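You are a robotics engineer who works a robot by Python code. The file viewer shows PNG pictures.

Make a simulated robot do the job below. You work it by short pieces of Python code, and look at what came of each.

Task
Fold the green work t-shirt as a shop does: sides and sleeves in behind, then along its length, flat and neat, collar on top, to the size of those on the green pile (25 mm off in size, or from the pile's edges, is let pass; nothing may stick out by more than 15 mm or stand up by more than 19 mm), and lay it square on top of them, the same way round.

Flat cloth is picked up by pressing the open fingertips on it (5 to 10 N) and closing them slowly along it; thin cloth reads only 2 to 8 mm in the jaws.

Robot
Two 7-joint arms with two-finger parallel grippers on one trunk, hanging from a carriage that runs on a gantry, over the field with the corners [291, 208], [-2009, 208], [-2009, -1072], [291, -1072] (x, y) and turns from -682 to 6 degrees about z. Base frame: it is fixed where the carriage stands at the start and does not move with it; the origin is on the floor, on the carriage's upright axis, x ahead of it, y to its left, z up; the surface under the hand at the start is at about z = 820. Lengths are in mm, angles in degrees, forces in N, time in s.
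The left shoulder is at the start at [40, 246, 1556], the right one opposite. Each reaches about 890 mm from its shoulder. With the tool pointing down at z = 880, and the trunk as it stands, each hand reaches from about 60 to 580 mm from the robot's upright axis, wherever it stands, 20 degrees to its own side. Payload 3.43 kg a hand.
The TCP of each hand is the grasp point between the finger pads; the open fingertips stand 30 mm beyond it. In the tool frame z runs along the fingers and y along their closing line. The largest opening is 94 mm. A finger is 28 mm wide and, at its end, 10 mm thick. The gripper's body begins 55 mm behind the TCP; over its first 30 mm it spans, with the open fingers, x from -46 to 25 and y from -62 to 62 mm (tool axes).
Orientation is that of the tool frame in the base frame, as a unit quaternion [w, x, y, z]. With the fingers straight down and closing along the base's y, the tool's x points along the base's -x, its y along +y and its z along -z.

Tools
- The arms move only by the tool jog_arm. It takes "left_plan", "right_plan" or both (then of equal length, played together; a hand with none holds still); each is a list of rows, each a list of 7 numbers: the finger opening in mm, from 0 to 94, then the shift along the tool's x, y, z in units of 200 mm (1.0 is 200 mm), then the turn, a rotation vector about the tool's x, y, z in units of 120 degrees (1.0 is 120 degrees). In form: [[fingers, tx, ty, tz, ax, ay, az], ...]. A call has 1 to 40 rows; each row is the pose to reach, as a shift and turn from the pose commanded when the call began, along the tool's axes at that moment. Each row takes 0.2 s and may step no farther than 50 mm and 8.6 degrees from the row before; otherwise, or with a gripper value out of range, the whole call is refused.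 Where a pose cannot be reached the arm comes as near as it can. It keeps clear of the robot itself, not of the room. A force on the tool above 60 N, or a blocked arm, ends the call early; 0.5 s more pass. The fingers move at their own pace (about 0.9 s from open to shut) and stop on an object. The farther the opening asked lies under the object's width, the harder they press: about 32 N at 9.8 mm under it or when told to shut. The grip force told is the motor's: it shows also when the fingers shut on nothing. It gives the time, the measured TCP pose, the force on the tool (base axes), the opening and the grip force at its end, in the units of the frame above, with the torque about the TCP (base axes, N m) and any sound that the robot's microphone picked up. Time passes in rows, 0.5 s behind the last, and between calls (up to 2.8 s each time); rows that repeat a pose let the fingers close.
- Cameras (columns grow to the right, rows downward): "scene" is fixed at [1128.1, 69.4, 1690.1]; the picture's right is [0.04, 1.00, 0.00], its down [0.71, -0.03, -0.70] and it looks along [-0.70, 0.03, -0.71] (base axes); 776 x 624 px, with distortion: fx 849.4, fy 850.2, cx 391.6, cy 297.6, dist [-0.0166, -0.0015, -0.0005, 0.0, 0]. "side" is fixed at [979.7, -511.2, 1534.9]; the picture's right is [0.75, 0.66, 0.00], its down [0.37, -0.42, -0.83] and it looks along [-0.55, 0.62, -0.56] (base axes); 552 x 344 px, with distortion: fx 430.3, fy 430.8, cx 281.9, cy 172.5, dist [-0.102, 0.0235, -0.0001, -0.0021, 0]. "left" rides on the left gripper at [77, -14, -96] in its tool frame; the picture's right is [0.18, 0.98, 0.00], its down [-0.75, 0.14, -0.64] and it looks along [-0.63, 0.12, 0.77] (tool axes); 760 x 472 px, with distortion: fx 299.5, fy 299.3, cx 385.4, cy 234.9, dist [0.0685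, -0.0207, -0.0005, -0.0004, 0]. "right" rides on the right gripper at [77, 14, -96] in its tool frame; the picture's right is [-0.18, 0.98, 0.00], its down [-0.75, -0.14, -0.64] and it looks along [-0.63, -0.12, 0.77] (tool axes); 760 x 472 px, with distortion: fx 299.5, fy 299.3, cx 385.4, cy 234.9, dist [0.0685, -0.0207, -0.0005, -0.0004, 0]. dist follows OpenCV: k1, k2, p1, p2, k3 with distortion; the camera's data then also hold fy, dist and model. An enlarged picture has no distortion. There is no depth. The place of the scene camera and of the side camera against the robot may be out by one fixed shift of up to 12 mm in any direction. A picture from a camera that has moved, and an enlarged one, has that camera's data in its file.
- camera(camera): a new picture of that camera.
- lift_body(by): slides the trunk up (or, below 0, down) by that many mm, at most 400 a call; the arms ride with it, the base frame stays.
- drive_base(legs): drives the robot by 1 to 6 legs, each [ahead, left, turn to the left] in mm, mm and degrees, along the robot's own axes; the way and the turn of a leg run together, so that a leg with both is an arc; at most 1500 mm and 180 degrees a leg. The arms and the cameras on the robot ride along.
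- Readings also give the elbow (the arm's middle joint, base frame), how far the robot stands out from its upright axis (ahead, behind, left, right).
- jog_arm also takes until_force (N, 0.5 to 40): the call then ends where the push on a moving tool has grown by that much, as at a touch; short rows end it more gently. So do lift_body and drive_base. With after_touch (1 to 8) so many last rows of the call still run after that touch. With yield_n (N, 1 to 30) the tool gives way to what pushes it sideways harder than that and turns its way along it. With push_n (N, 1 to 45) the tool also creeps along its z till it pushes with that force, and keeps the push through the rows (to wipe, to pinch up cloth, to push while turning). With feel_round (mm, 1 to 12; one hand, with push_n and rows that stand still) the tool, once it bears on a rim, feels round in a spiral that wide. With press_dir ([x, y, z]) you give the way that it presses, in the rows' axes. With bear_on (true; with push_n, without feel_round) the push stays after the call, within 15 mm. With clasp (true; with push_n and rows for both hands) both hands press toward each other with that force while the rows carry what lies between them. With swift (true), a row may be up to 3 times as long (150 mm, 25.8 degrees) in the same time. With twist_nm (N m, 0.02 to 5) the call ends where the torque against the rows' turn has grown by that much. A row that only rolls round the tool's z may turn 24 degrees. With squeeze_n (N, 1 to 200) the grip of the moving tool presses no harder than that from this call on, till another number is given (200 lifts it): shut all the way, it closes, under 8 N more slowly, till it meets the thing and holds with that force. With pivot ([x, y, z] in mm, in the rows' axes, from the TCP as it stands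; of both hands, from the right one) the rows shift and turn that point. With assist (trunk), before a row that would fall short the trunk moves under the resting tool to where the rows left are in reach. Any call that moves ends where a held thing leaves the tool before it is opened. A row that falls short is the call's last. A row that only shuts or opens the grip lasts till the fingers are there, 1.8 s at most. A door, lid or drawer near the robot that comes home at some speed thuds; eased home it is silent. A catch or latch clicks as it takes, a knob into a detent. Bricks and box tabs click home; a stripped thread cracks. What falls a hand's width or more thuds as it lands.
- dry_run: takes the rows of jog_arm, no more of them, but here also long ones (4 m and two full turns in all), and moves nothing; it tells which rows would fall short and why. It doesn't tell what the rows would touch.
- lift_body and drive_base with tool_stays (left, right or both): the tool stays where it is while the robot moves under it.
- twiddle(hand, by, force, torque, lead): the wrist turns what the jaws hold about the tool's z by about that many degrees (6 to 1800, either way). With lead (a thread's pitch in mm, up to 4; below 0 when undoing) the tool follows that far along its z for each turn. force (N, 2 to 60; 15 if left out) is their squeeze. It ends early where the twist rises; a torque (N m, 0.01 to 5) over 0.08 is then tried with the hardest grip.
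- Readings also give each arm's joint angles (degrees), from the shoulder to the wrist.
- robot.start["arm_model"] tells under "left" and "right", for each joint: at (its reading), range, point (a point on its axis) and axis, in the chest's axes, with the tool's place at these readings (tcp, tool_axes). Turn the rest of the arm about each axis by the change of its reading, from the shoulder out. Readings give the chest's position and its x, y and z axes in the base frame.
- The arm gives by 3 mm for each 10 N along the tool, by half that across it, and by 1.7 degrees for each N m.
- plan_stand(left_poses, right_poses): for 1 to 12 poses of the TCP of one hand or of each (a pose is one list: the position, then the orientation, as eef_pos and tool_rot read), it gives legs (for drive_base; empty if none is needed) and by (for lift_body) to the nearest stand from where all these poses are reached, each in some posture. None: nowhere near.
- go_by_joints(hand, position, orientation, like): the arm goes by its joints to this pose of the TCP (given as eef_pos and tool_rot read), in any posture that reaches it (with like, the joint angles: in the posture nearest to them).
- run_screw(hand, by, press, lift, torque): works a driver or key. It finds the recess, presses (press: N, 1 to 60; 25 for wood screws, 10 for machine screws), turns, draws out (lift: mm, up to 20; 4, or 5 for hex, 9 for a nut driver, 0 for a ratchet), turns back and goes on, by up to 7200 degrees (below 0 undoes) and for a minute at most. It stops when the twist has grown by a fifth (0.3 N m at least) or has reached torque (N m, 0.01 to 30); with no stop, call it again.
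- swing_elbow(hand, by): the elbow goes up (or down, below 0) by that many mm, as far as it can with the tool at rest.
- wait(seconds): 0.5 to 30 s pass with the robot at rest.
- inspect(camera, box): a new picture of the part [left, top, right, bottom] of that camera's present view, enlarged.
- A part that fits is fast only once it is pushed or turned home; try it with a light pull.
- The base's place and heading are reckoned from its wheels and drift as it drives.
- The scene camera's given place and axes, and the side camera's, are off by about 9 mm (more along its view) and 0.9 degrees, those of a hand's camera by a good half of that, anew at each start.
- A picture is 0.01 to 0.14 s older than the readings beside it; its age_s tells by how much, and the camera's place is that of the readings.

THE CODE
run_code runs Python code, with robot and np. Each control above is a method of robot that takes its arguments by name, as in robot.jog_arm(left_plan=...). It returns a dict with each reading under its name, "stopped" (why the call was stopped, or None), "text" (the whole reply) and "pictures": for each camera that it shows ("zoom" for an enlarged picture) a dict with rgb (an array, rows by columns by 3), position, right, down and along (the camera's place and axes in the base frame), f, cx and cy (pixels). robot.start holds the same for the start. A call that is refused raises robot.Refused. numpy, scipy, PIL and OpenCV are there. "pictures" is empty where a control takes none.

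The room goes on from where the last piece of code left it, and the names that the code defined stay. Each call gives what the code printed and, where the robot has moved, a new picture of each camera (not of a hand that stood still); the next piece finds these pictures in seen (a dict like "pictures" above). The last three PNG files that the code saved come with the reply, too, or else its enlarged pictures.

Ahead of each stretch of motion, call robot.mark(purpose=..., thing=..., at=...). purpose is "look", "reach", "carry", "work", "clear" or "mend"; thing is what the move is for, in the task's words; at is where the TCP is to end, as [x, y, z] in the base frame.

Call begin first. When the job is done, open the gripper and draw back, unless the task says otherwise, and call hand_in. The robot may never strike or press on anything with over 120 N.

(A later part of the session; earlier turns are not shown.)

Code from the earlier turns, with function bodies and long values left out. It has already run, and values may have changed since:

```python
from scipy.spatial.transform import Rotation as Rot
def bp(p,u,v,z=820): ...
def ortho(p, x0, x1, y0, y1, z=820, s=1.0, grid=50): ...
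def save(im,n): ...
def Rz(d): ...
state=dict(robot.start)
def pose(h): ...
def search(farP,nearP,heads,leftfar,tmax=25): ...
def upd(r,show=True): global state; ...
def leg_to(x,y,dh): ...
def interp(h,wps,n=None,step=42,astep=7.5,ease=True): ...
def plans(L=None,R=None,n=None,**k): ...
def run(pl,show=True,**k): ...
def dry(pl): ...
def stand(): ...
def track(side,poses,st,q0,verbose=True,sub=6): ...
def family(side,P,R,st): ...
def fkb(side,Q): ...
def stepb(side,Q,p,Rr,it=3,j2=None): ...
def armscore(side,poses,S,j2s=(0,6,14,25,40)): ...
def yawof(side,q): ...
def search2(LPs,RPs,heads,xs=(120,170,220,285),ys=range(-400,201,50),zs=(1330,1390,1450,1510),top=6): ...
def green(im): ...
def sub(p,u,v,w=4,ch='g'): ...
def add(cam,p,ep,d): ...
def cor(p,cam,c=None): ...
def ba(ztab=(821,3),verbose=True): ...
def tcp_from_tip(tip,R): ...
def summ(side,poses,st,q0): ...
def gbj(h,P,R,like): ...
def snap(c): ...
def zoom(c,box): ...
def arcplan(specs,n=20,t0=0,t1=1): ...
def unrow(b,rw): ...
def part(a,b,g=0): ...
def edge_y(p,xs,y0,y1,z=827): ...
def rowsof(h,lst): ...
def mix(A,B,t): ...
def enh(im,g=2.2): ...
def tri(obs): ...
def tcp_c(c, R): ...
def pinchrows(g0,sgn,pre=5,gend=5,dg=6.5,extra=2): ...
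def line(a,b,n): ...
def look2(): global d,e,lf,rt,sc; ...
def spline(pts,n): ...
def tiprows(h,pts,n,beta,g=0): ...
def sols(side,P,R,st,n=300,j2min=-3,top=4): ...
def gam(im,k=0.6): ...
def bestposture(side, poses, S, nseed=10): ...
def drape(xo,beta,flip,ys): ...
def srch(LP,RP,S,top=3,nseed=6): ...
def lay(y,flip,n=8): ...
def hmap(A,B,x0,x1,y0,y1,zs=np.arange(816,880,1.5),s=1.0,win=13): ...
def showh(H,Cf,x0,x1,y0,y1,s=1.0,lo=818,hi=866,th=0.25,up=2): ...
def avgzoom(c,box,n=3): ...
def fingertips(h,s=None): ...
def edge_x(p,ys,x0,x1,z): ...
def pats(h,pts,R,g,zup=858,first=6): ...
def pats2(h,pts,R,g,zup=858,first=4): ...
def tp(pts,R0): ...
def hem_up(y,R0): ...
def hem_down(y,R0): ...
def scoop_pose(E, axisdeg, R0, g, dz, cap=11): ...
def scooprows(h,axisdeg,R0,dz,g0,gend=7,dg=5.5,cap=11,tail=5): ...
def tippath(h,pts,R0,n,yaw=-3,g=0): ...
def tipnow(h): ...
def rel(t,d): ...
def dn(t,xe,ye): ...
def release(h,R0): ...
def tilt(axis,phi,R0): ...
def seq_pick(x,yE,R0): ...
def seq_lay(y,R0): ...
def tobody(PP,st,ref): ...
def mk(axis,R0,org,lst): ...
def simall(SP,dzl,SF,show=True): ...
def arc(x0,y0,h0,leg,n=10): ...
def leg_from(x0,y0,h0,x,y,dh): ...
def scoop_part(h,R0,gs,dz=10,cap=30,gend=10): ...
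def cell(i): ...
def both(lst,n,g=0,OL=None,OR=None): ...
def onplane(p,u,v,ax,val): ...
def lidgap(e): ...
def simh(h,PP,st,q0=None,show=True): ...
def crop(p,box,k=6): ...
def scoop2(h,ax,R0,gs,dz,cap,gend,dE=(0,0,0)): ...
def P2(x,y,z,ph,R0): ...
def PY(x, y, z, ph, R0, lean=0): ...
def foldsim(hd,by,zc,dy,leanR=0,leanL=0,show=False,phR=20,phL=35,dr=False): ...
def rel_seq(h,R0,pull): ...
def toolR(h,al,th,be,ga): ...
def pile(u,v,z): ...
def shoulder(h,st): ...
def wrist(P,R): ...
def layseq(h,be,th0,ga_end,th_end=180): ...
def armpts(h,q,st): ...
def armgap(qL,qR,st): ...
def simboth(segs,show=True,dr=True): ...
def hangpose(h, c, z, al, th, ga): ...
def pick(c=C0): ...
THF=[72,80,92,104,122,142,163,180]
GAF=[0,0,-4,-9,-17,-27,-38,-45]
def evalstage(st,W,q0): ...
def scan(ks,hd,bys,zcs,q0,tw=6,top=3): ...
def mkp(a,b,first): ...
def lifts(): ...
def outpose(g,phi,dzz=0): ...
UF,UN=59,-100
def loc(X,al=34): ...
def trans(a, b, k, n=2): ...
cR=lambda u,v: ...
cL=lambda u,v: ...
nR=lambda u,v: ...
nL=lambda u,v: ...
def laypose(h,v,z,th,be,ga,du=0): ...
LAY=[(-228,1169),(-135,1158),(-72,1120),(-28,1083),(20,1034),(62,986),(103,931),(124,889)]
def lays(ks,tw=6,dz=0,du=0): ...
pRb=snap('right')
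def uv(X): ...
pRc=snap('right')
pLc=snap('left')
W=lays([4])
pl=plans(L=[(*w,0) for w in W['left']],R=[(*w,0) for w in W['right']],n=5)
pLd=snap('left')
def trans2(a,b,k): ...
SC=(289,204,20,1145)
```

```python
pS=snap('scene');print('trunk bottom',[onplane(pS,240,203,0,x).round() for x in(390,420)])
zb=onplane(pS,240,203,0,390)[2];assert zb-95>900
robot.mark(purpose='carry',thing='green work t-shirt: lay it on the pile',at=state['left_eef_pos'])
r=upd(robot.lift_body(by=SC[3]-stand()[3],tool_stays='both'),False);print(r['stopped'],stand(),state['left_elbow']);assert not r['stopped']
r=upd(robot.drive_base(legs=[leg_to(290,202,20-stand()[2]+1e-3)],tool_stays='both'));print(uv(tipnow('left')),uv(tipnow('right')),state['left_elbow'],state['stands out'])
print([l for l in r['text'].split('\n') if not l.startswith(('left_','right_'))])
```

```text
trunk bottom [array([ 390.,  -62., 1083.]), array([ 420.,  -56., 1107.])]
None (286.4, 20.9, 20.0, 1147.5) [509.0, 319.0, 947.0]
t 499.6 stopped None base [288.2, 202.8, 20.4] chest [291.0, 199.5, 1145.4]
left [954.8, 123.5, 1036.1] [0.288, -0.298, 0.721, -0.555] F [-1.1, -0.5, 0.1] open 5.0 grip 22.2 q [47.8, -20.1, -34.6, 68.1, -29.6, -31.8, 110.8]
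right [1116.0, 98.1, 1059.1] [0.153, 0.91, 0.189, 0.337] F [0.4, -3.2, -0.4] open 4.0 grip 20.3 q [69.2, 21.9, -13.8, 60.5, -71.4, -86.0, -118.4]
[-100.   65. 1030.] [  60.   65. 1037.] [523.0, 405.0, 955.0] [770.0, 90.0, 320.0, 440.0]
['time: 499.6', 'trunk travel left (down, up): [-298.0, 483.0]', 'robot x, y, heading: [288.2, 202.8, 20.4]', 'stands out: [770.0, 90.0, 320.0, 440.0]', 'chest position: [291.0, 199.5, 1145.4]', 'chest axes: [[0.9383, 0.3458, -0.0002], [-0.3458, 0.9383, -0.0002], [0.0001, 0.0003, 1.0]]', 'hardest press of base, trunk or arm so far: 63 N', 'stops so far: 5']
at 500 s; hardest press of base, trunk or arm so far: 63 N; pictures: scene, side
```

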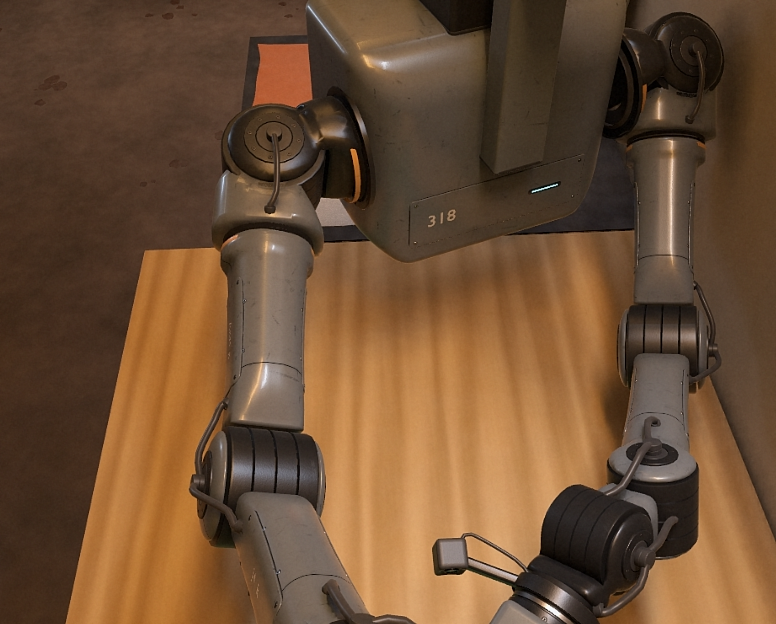

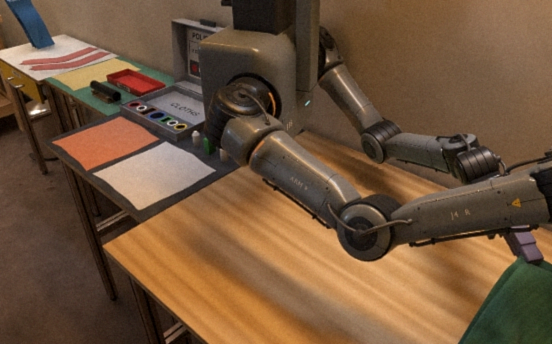

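```python
def rolled(h,v,z,th,be,ga,roll,du=0):
    R=toolR(h,86,th,be,ga);m=Rz(86)@[-1.,0,0];t=np.radians(th);n=-np.cos(t)*m-np.sin(t)*np.array([0,0,1.])
    R=Rot.from_rotvec(-n*np.radians(roll)).as_matrix()@R
    return tcp_from_tip(pile((UF if h=='right' else UN)+du,v,z),R),R
Wl=lays([5,6,7])['left']
for roll in(20,30,40):
    Wr=[rolled('right',88,985,146,48,-33,roll)];print(roll,Wr[0][1][:,2].round(2))
    Q=simboth([(stand(),{'left':Wl[:1],'right':Wr})])
```

```text
20 [ 0.4 -0.1 -0.9]
0 [ 45 -18 -33  66 -33 -29 111] [  83   16  -14   26  -65  -82 -148] err [0 0] gap 75 elL [513 416 941] lid 618 ymax 444 elRz 1134
dry: every row is in reach
30 [ 0.3 -0.1 -1. ]
0 [ 45 -18 -33  66 -33 -29 111] [  91   14  -11   10  -50  -82 -171] err [0 2] gap 83 elL [513 416 941] lid 618 ymax 444 elRz 1179
dry: every row is in reach
40 [ 0.1 -0.  -1. ]
0 [ 45 -18 -33  66 -33 -29 111] [  90   15   -6   10  -56  -85 -171] err [ 0 20] gap 74 elL [513 416 941] lid 618 ymax 444 elRz 1179
dry: right hand would fall short: row 1 (row 1: joint 7 at its end (1 is at the shoulder); short by 12.0 mm and 11.0 degrees; no clear posture reaches the last pose from here; it does with the tool turned by [24.0, -17.0, 3.0] degrees about the base axes; with assist the robot looks for a place from which the rows are in reach)
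at 500 s; hardest press of base, trunk or arm so far: 63 N; pictures: scene, side
```

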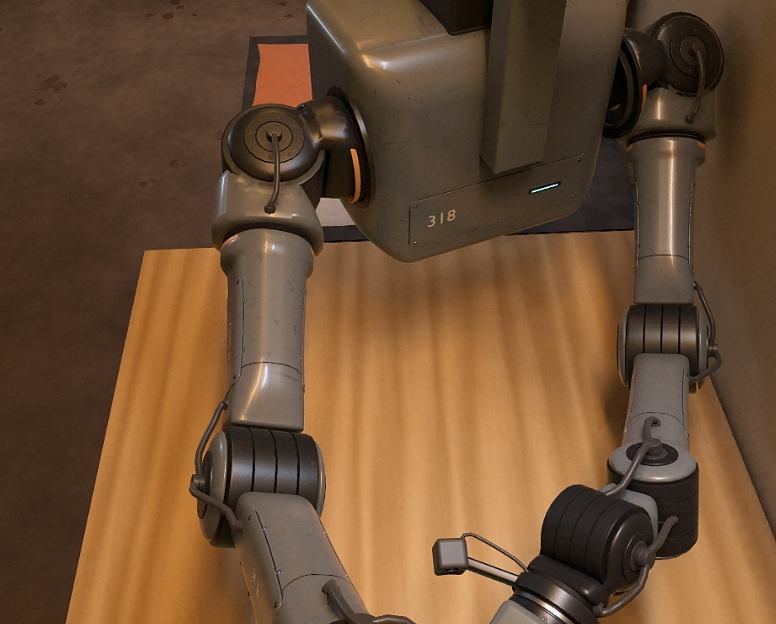

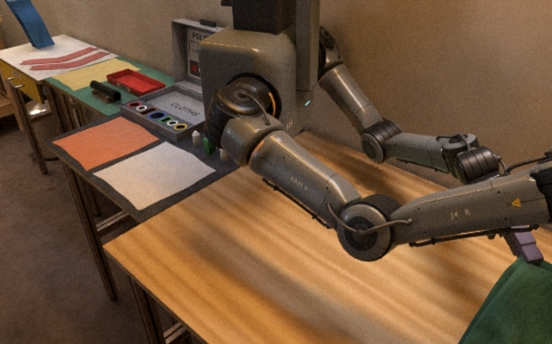

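```python
Wr=[rolled('right',88,985,146,48,-33,24)]
pl=plans(L=[(*Wl[0],0)],R=[(*Wr[0],0)],n=8);assert dry(pl)
robot.mark(purpose='carry',thing='green work t-shirt: lay it on the pile',at=[float(v) for v in Wl[0][0]])
r=run(pl);print(uv(tipnow('left')),uv(tipnow('right')))
pRe=snap('right');pLe=snap('left');save(gam(ortho(pRe,880,1300,-220,280,z=885,s=2)),'a.png');save(gam(zoom('right',[300,50,700,320])['rgb']),'c.png');print(uv(pRe['position']))
save(gam(zoom('left',[280,0,600,260])['rgb']),'b.png')
```

```text
dry: every row is in reach
t 501.7 stopped None base [288.2, 202.9, 20.4] chest [291.1, 199.8, 1145.2]
left [957.2, 147.5, 990.4] [0.262, -0.314, 0.724, -0.555] F [-2.0, -2.5, 1.3] open 5.0 grip 22.3 q [48.3, -14.2, -39.3, 66.8, -30.9, -25.7, 118.4]
right [1126.5, 119.0, 1012.9] [0.1, 0.905, 0.385, 0.147] F [-0.2, -1.9, 0.4] open 4.0 grip 20.8 q [85.7, 15.1, -12.6, 19.9, -59.4, -82.1, -157.3]
["left joints allow a turn about the tool's z of: [360.0, -20.0]", "right joints allow a turn about the tool's z of: [360.0, -10.0]", 'hardest press of base, trunk or arm so far: 63 N', 'stops so far: 5']
[-99.  89. 983.] [ 59.  88. 985.]
[  69.  144. 1114.]
at 502 s; hardest press of base, trunk or arm so far: 63 N; pictures: scene, right, left, side, a.png, c.png, b.png
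```

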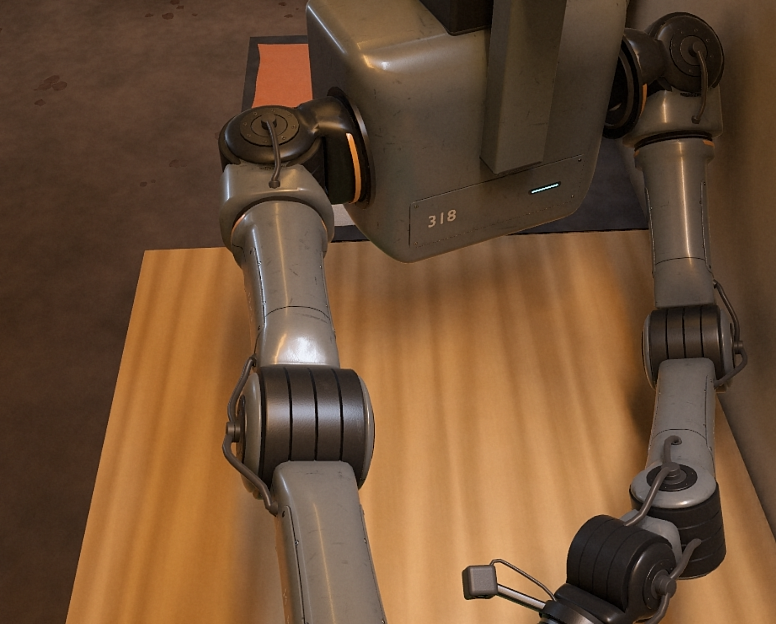

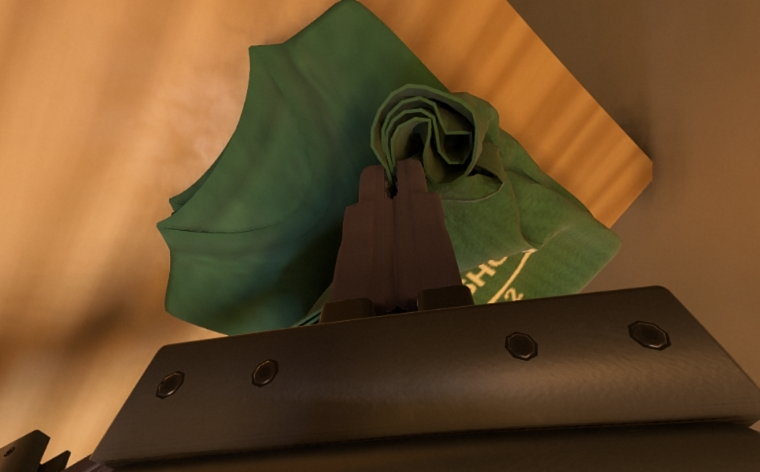

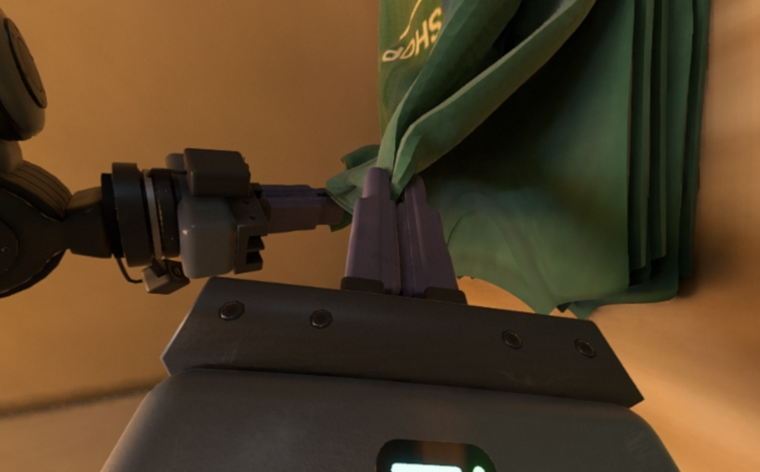

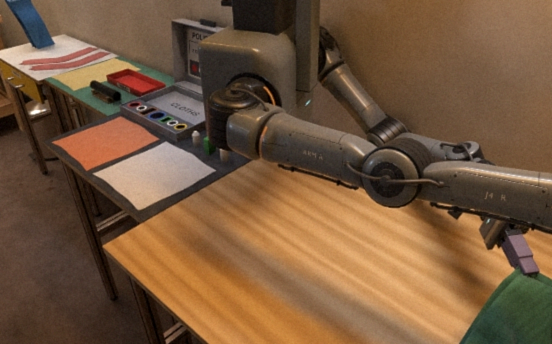

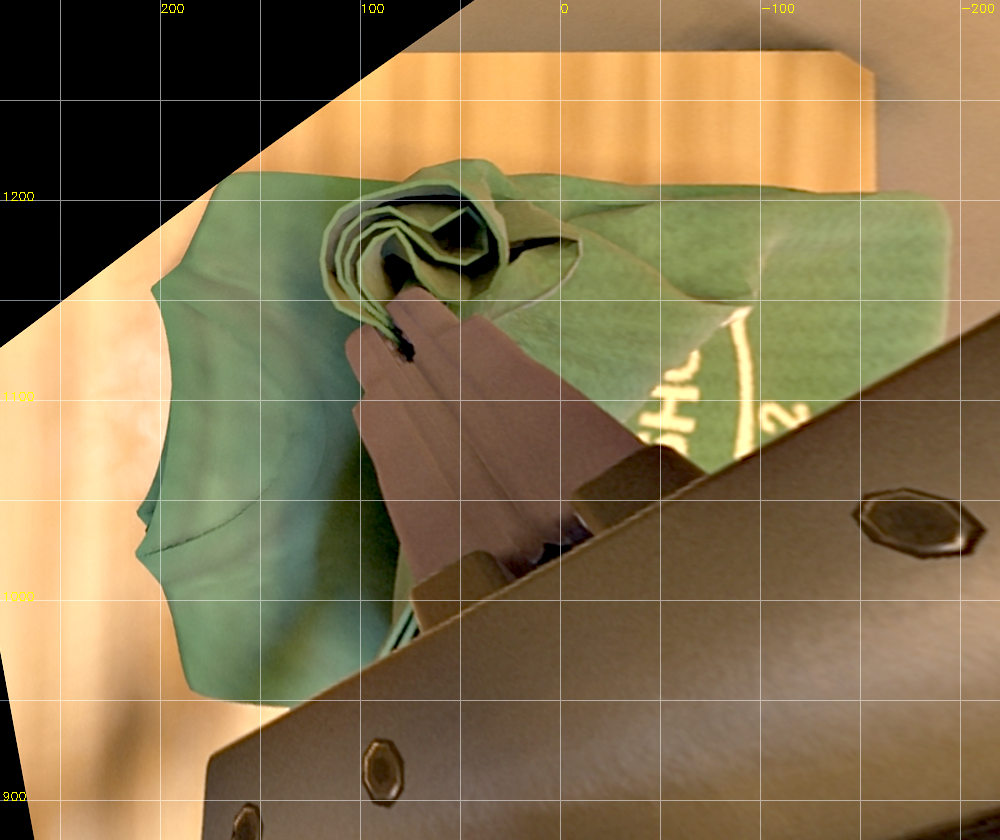

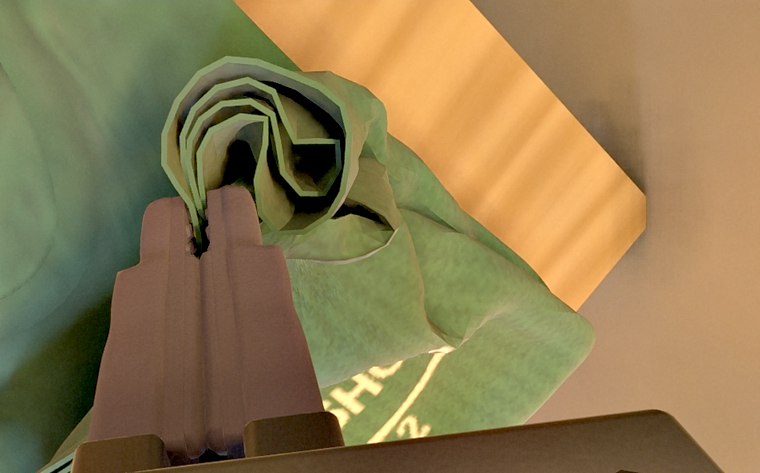

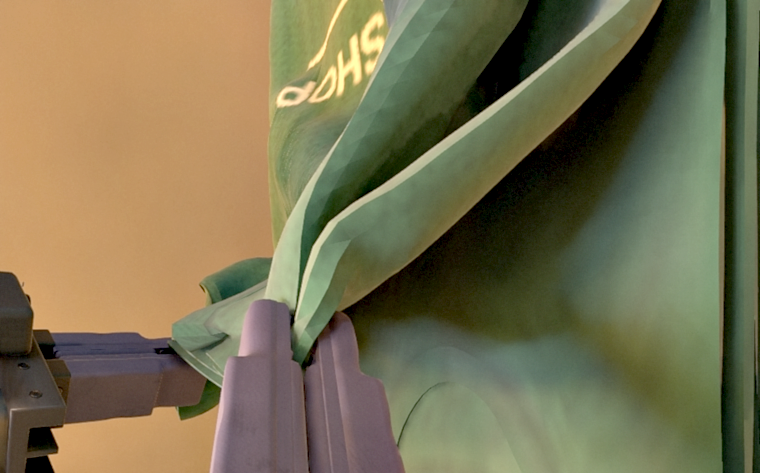

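```python
LAY[7]=(125,893)
Wl=lays([6,7])['left'];Wr=[rolled('right',111,932,163,47,-40,10),rolled('right',125,893,180,48,-45,0)]
Q=simboth([(stand(),{'left':Wl,'right':Wr})],dr=False)
pl=plans(L=[(*w,0) for w in Wl],R=[(*w,0) for w in Wr],n=11);assert dry(pl)
robot.mark(purpose='carry',thing='green work t-shirt: lay it on the pile',at=[float(v) for v in Wl[-1][0]])
r=run(pl);print(uv(tipnow('left')),uv(tipnow('right')),state['left_elbow'])
pRf=snap('right');pLf=snap('left');save(gam(ortho(pRf,880,1300,-220,280,z=890,s=2)),'a.png');print(uv(pRf['position']),uv(pLf['position']))
save(gam(pRf['rgb']),'b.png');save(gam(pLf['rgb']),'c.png')
```

```text
0 [ 47 -12 -39  62 -34 -21 118] [  79   12  -30   27  -49  -83 -152] err [0 0] gap 73 elL [515 449 941] lid 620 ymax 450 elRz 1107
1 [ 47 -11 -39  58 -36 -19 116] [  77    7  -49   23  -35  -81 -155] err [0 0] gap 37 elL [515 455 941] lid 620 ymax 455 elRz 1089
dry: every row is in reach
t 505.2 stopped None base [288.2, 202.8, 20.4] chest [290.8, 198.4, 1145.2]
left [959.4, 181.8, 903.0] [0.223, -0.321, 0.754, -0.529] F [-1.4, 0.3, -0.4] open 5.0 grip 22.2 q [47.3, -10.9, -39.4, 58.9, -35.7, -19.7, 116.8]
right [1125.1, 168.8, 914.1] [0.355, 0.858, 0.345, 0.141] F [1.3, -2.8, -0.9] open 3.8 grip 20.3 q [77.9, 5.9, -49.7, 20.8, -33.3, -79.9, -157.0]
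["left joints allow a turn about the tool's z of: [360.0, -40.0]", "right joints allow a turn about the tool's z of: [140.0, -20.0]", 'the left forearm leant on something, up to 18 N', 'hardest press of base, trunk or arm so far: 63 N', 'stops so far: 5']
[-101.  122.  893.] [ 59. 125. 893.] [515.0, 455.0, 940.0]
[ 51. 232. 984.] [-245.  138.  954.]
at 505 s; hardest press of base, trunk or arm so far: 63 N; pictures: scene, right, left, side, a.png, b.png, c.png
```

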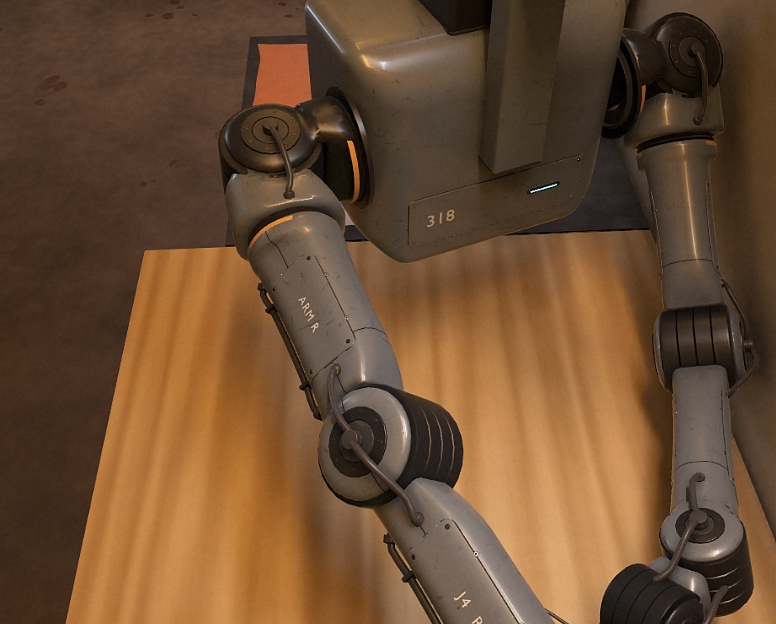

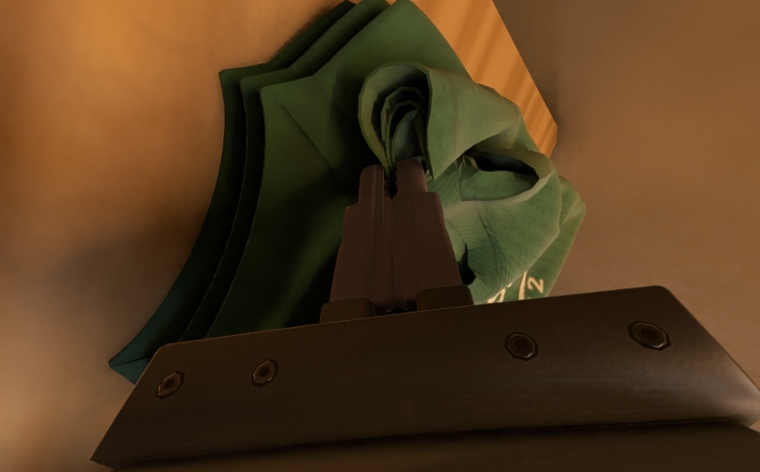

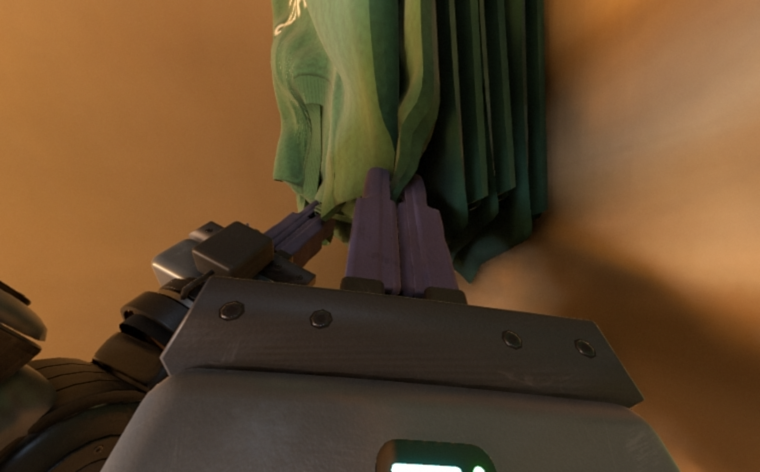

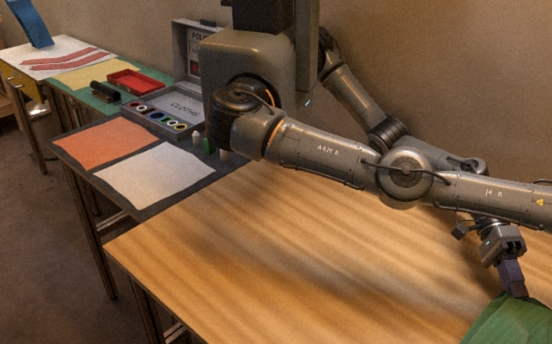

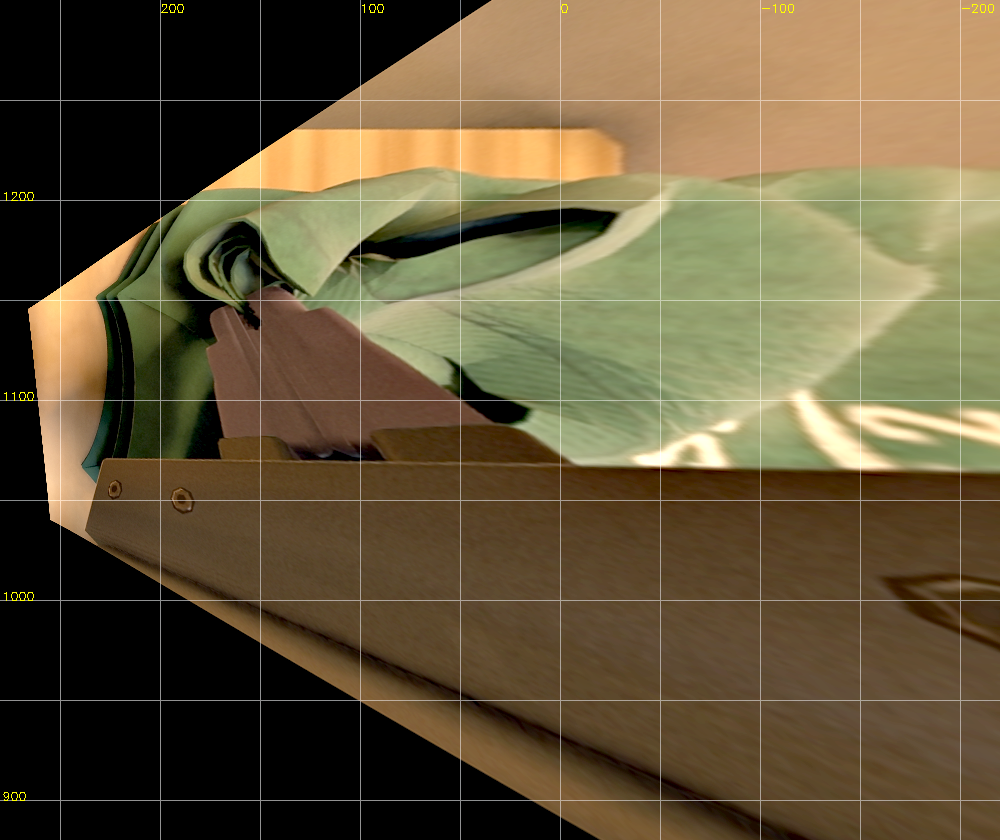

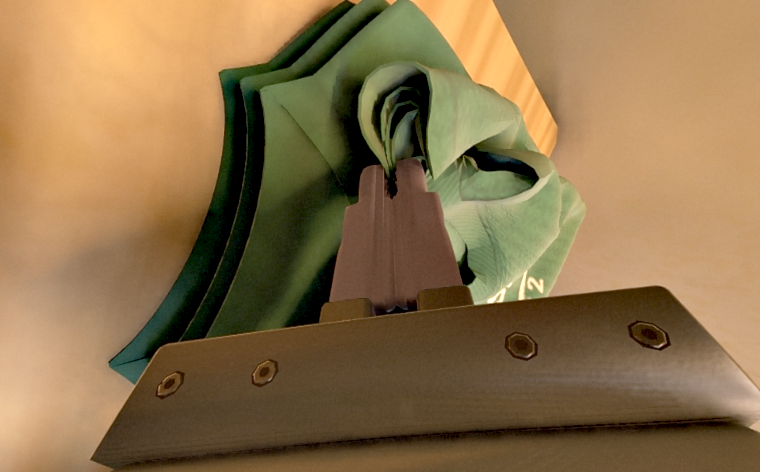

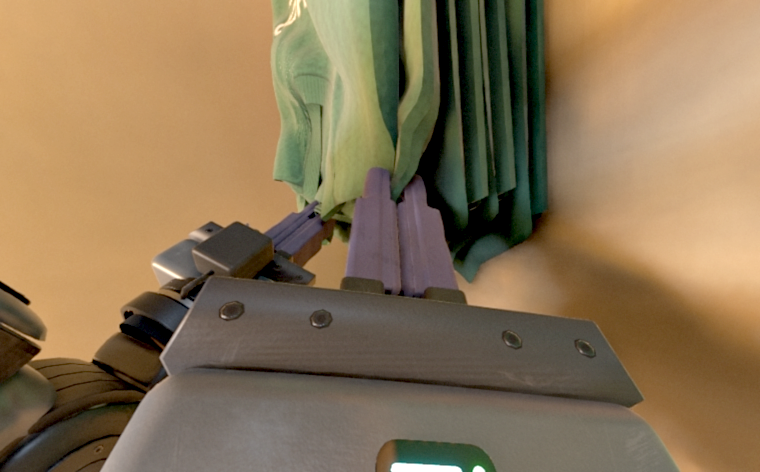

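```python
print('far shoulder',tri([(pRf,555,172),(pLf,275,180)]),uv(tri([(pRf,555,172),(pLf,275,180)])[0]))
s0=stand();now={h:[pose(h)] for h in('left','right')}
for S_ in[(290,165,29,1145),(290,150,34,1145)]:
    Q=simboth([(tuple(np.array(s0)*(1-f)+np.array(S_)*f),now) for f in np.linspace(0.25,1,4)],dr=False)
save(gam(zoom('left',[230,0,470,260])['rgb']),'a.png');save(gam(zoom('right',[340,40,620,310])['rgb']),'b.png');save(gam(avgzoom('side',[440,250,552,344])['rgb']),'c.png')
```

```text
far shoulder (array([1171.9,  109.9,  937.6]), [array([-6.6, -1.8]), array([-2.9, -0.7])]) [ 94.  84. 938.]
0 [ 49 -13 -40  56 -36 -18 116] [  76   10  -48   25  -38  -83 -152] err [0 0] gap 39 elL [510 445 948] lid 615 ymax 445 elRz 1086
1 [ 50 -15 -40  52 -37 -16 115] [  75   12  -46   29  -41  -85 -149] err [0 0] gap 41 elL [507 436 956] lid 612 ymax 436 elRz 1080
2 [ 52 -17 -41  49 -38 -14 114] [  74   15  -44   32  -44  -87 -147] err [0 0] gap 42 elL [503 427 966] lid 608 ymax 427 elRz 1074
3 [ 53 -19 -41  45 -39 -12 113] [  72   17  -42   34  -47  -89 -144] err [0 0] gap 43 elL [501 417 976] lid 606 ymax 417 elRz 1068
0 [ 49 -14 -40  54 -37 -17 116] [  76   11  -47   28  -40  -84 -150] err [0 0] gap 40 elL [508 440 953] lid 613 ymax 440 elRz 1082
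1 [ 52 -17 -41  48 -38 -14 114] [  73   16  -43   33  -45  -88 -146] err [0 0] gap 42 elL [503 426 967] lid 608 ymax 426 elRz 1071
2 [ 55 -21 -42  42 -39 -11 113] [  71   20  -39   37  -49  -91 -142] err [0 0] gap 43 elL [499 411 985] lid 604 ymax 411 elRz 1061
3 [ 61 -22 -54  35 -36   0 122] [  68   23  -34   41  -53  -95 -139] err [0 0] gap 42 elL [ 499  406 1015] lid 604 ymax 406 elRz 1051
at 505 s; hardest press of base, trunk or arm so far: 63 N; pictures: a.png, b.png, c.png
```

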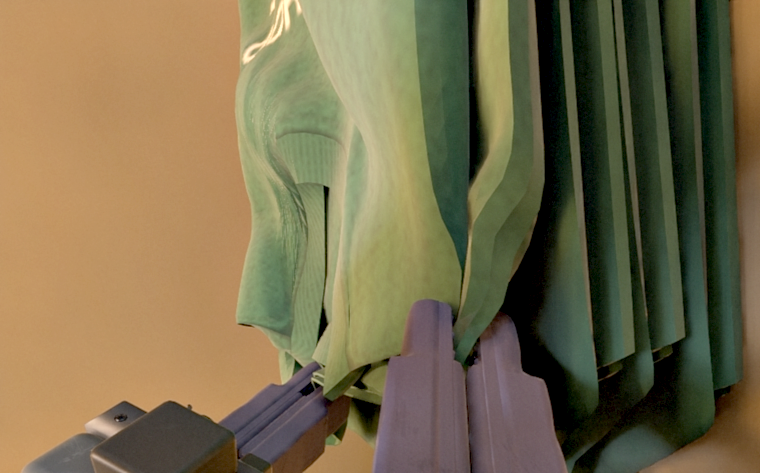

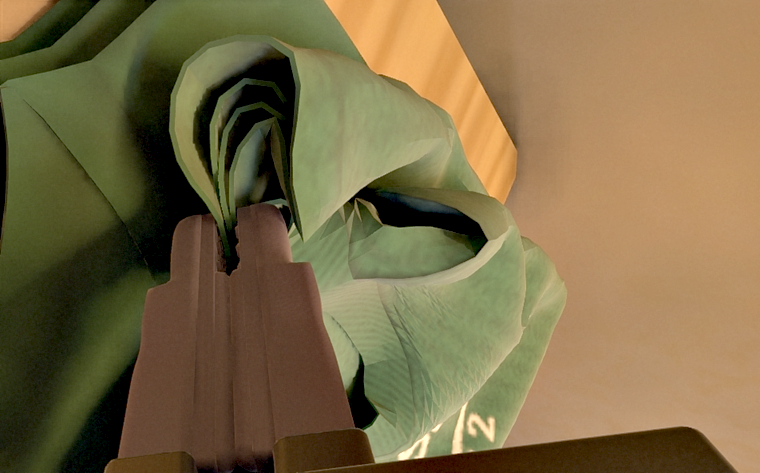

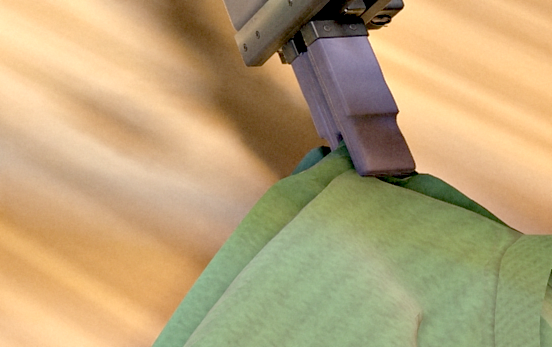

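```python
robot.mark(purpose='mend',thing='left arm off the wall',at=state['left_eef_pos'])
r=upd(robot.drive_base(legs=[leg_to(289,166,29-state['robot x, y, heading'][2])],tool_stays='both'));print(uv(tipnow('left')),uv(tipnow('right')),state['left_elbow'])
print([l for l in r['text'].split('\n') if not l.startswith(('left_','right_'))])
pRg=snap('right');pLg=snap('left');save(np.hstack([gam(pLg['rgb']),gam(pRg['rgb'])]),'a.png')
```

```text
t 507.2 stopped None base [292.6, 161.8, 28.7] chest [290.5, 163.3, 1145.1]
left [958.9, 183.7, 903.0] [0.222, -0.322, 0.754, -0.528] F [-2.9, 0.3, 0.6] open 5.0 grip 22.2 q [52.9, -18.1, -40.2, 45.7, -39.5, -13.0, 113.2]
right [1124.6, 170.4, 914.7] [0.356, 0.856, 0.346, 0.142] F [0.7, -4.2, -1.1] open 3.8 grip 20.8 q [73.2, 16.6, -42.7, 33.0, -47.7, -88.5, -143.3]
[-102.  124.  893.] [ 59. 126. 894.] [501.0, 417.0, 974.0]
['time: 507.2', 'the left forearm leant on something, up to 12 N', 'trunk travel left (down, up): [-298.0, 483.0]', 'robot x, y, heading: [292.6, 161.8, 28.7]', 'stands out: [820.0, 90.0, 320.0, 430.0]', 'chest position: [290.5, 163.3, 1145.1]', 'chest axes: [[0.8764, 0.4816, -0.0002], [-0.4816, 0.8764, 0.0003], [0.0003, -0.0001, 1.0]]', 'hardest press of base, trunk or arm so far: 63 N', 'stops so far: 5']
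at 507 s; hardest press of base, trunk or arm so far: 63 N; pictures: scene, side, a.png
```

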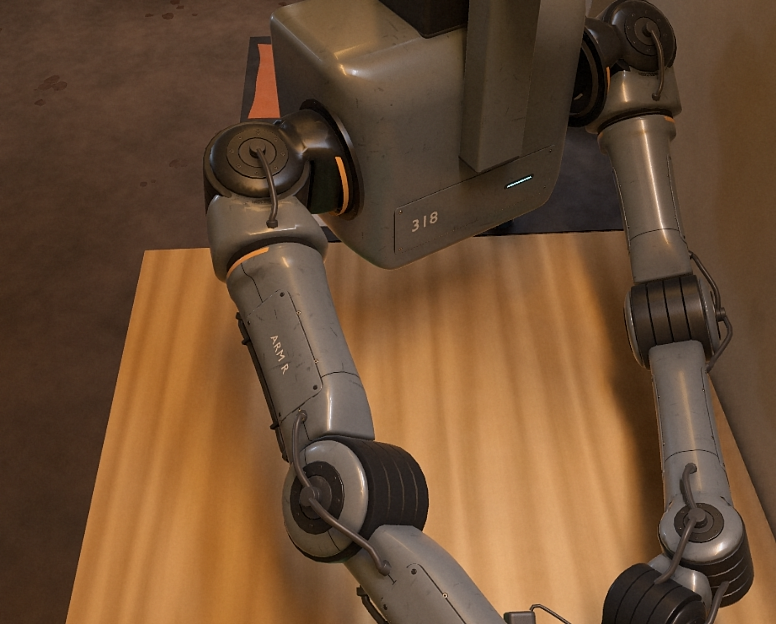

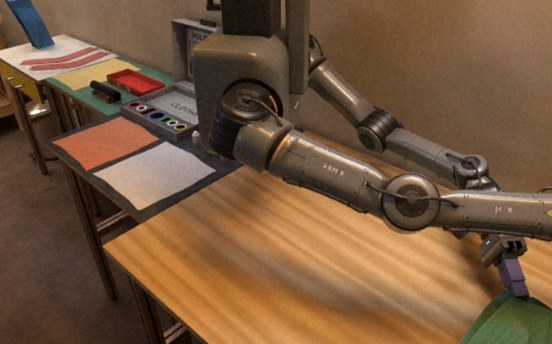

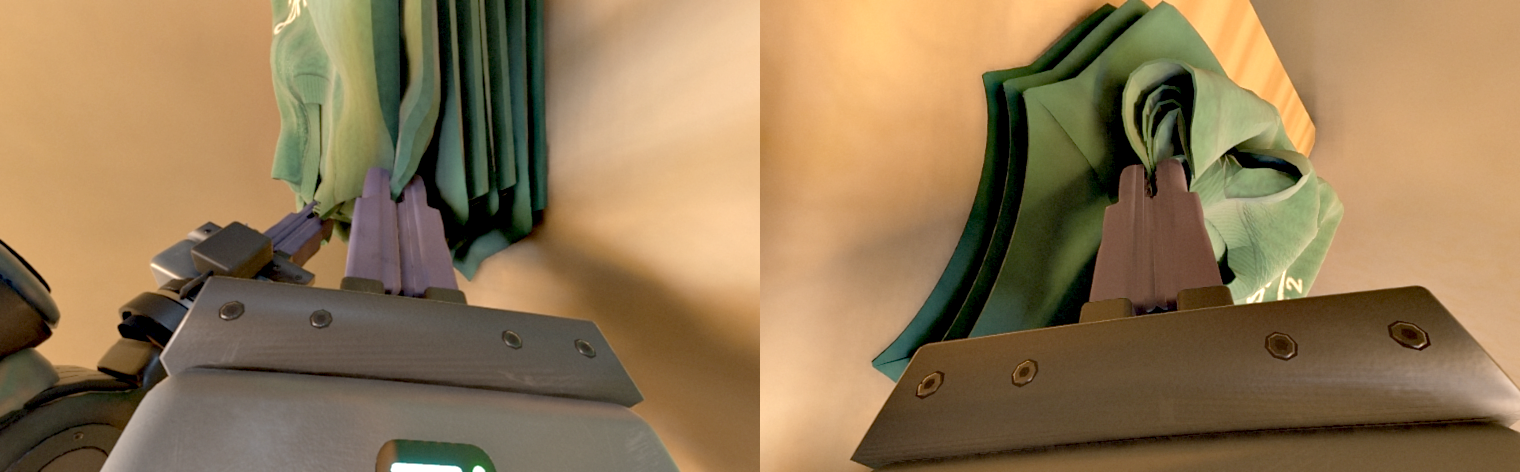

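```python
P,R=pose('right');d=R[:,2];hv=np.array([d[0],d[1],0]);hv/=np.linalg.norm(hv)
Rv=Rot.from_rotvec(np.radians(12)*R[:,1]).as_matrix()@R
print(Rv[:,2].round(2),Rv[:,0].round(2))
seq=[(P,R,18),(P,R,18),(P-d*8,R,18),(P-d*22-hv*3,R,18),(P-d*38-hv*8,R,18),(P-d*55-hv*8+[0,0,5],R,18),(P-d*70+[12,0,25],R,18),(P-d*78+[35,-5,45],R,18),(P-d*80+[50,-10,55],R,18)]
Q=simh('right',[s[:2] for s in seq[4:]],stand())
pl=dict(right_plan=rowsof('right',seq));assert dry(pl)
robot.mark(purpose='clear',thing='green work t-shirt',at=[float(v) for v in seq[-1][0]])
r=run(pl);print(uv(tipnow('right')))
pRh=snap('right');pLh=snap('left');save(gam(pRh['rgb']),'a.png');save(gam(zoom('left',[230,0,470,260])['rgb']),'b.png');save(gam(ortho(pRh,880,1300,-220,280,z=890,s=2)),'c.png');print(uv(pRh['position']))
```

```text
[ 0.6 -0.4 -0.7] [0.6 0.8 0.1]
right [  72.   14.  -35.   38.  -54.  -98. -139.] err 0 elbow [ 760.   65. 1067.] lid 935
right [  72.   13.  -32.   40.  -56. -102. -139.] err 0 elbow [ 758.   71. 1068.] lid 931
right [  77.   12.  -33.   35.  -54. -101. -142.] err 0 elbow [ 761.   78. 1094.] lid 931
right [  83.   11.  -38.   27.  -46.  -95. -150.] err 0 elbow [ 761.   88. 1128.] lid 928
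right [  86.   10.  -42.   21.  -39.  -91. -157.] err 0 elbow [ 758.   97. 1146.] lid 923
dry: every row is in reach
t 510.8 stopped None base [292.6, 161.8, 28.7] chest [291.0, 163.0, 1145.1]
left [959.5, 183.4, 903.3] [0.222, -0.322, 0.754, -0.528] F [-2.3, -0.9, 1.1] open 5.0 grip 22.4 q [52.9, -18.2, -40.2, 45.7, -39.5, -13.0, 113.2]
right [1135.7, 199.8, 1026.7] [0.357, 0.856, 0.346, 0.142] F [1.0, -2.8, -2.2] open 17.8 grip 0.1 q [86.7, 9.9, -42.1, 20.2, -40.8, -90.6, -155.4]
["right joints allow a turn about the tool's z of: [360.0, -20.0]", 'hardest press of base, trunk or arm so far: 63 N', 'stops so far: 5']
[  68.  157. 1006.]
[  59.  264. 1097.]
at 511 s; hardest press of base, trunk or arm so far: 63 N; pictures: scene, right, side, a.png, b.png, c.png
```

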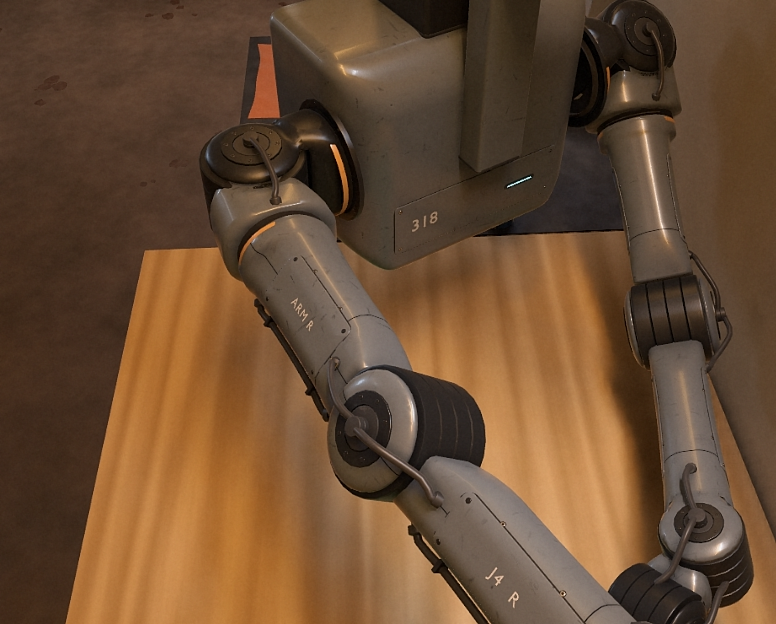

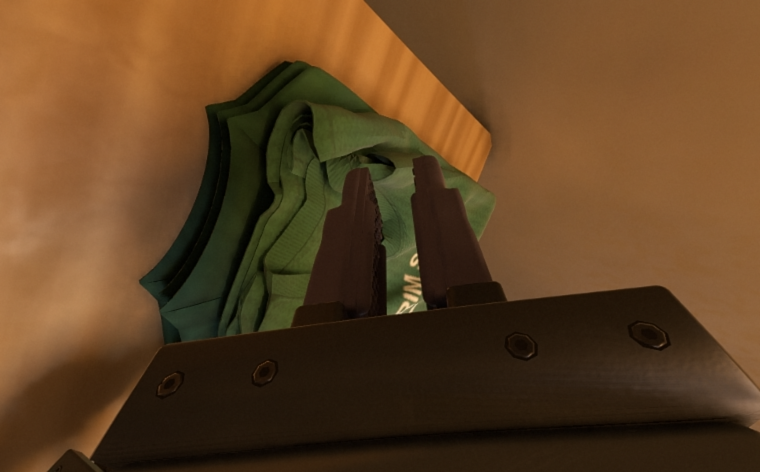

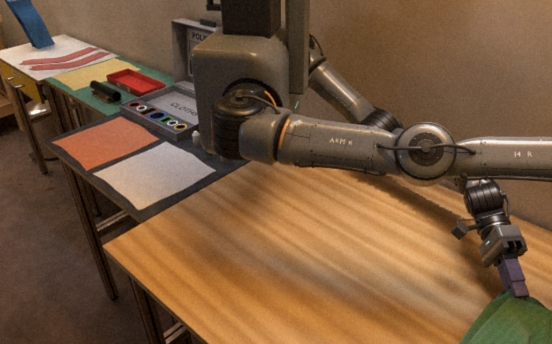

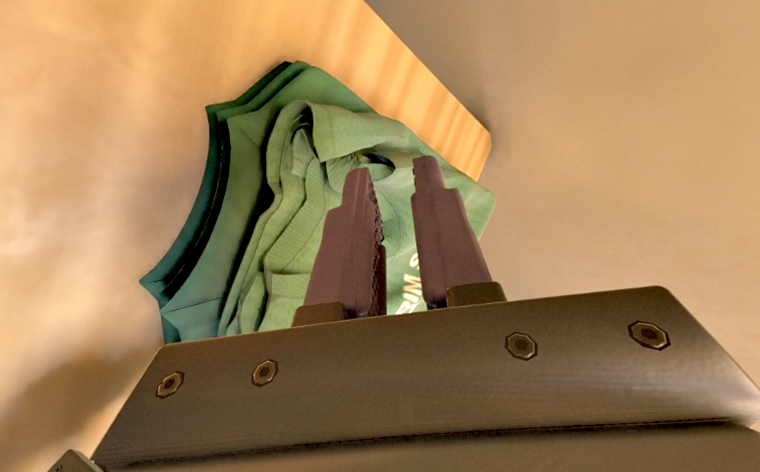

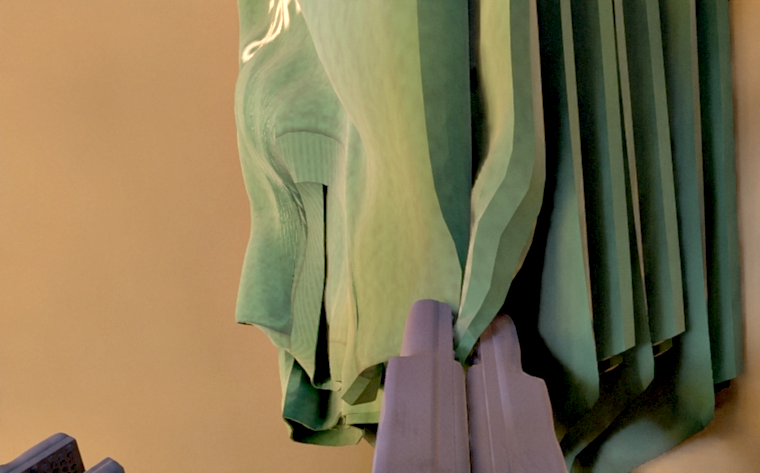

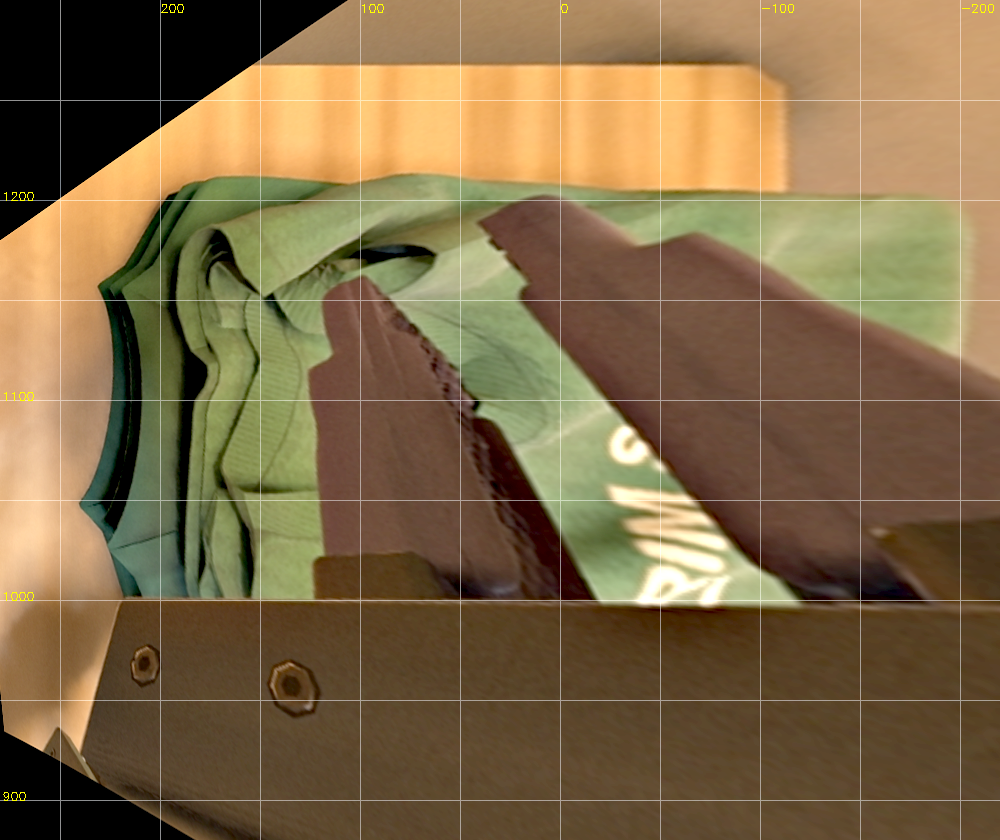

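```python
z1=avgzoom('right',[200,190,380,345],3);z2=avgzoom('right',[250,85,430,215],3)
save(gam(z1['rgb']),'a.png');save(gam(z2['rgb']),'b.png');save(gam(avgzoom('left',[260,130,400,260],3)['rgb']),'c.png')
```

```text
at 511 s; hardest press of base, trunk or arm so far: 63 N; pictures: a.png, b.png, c.png
```

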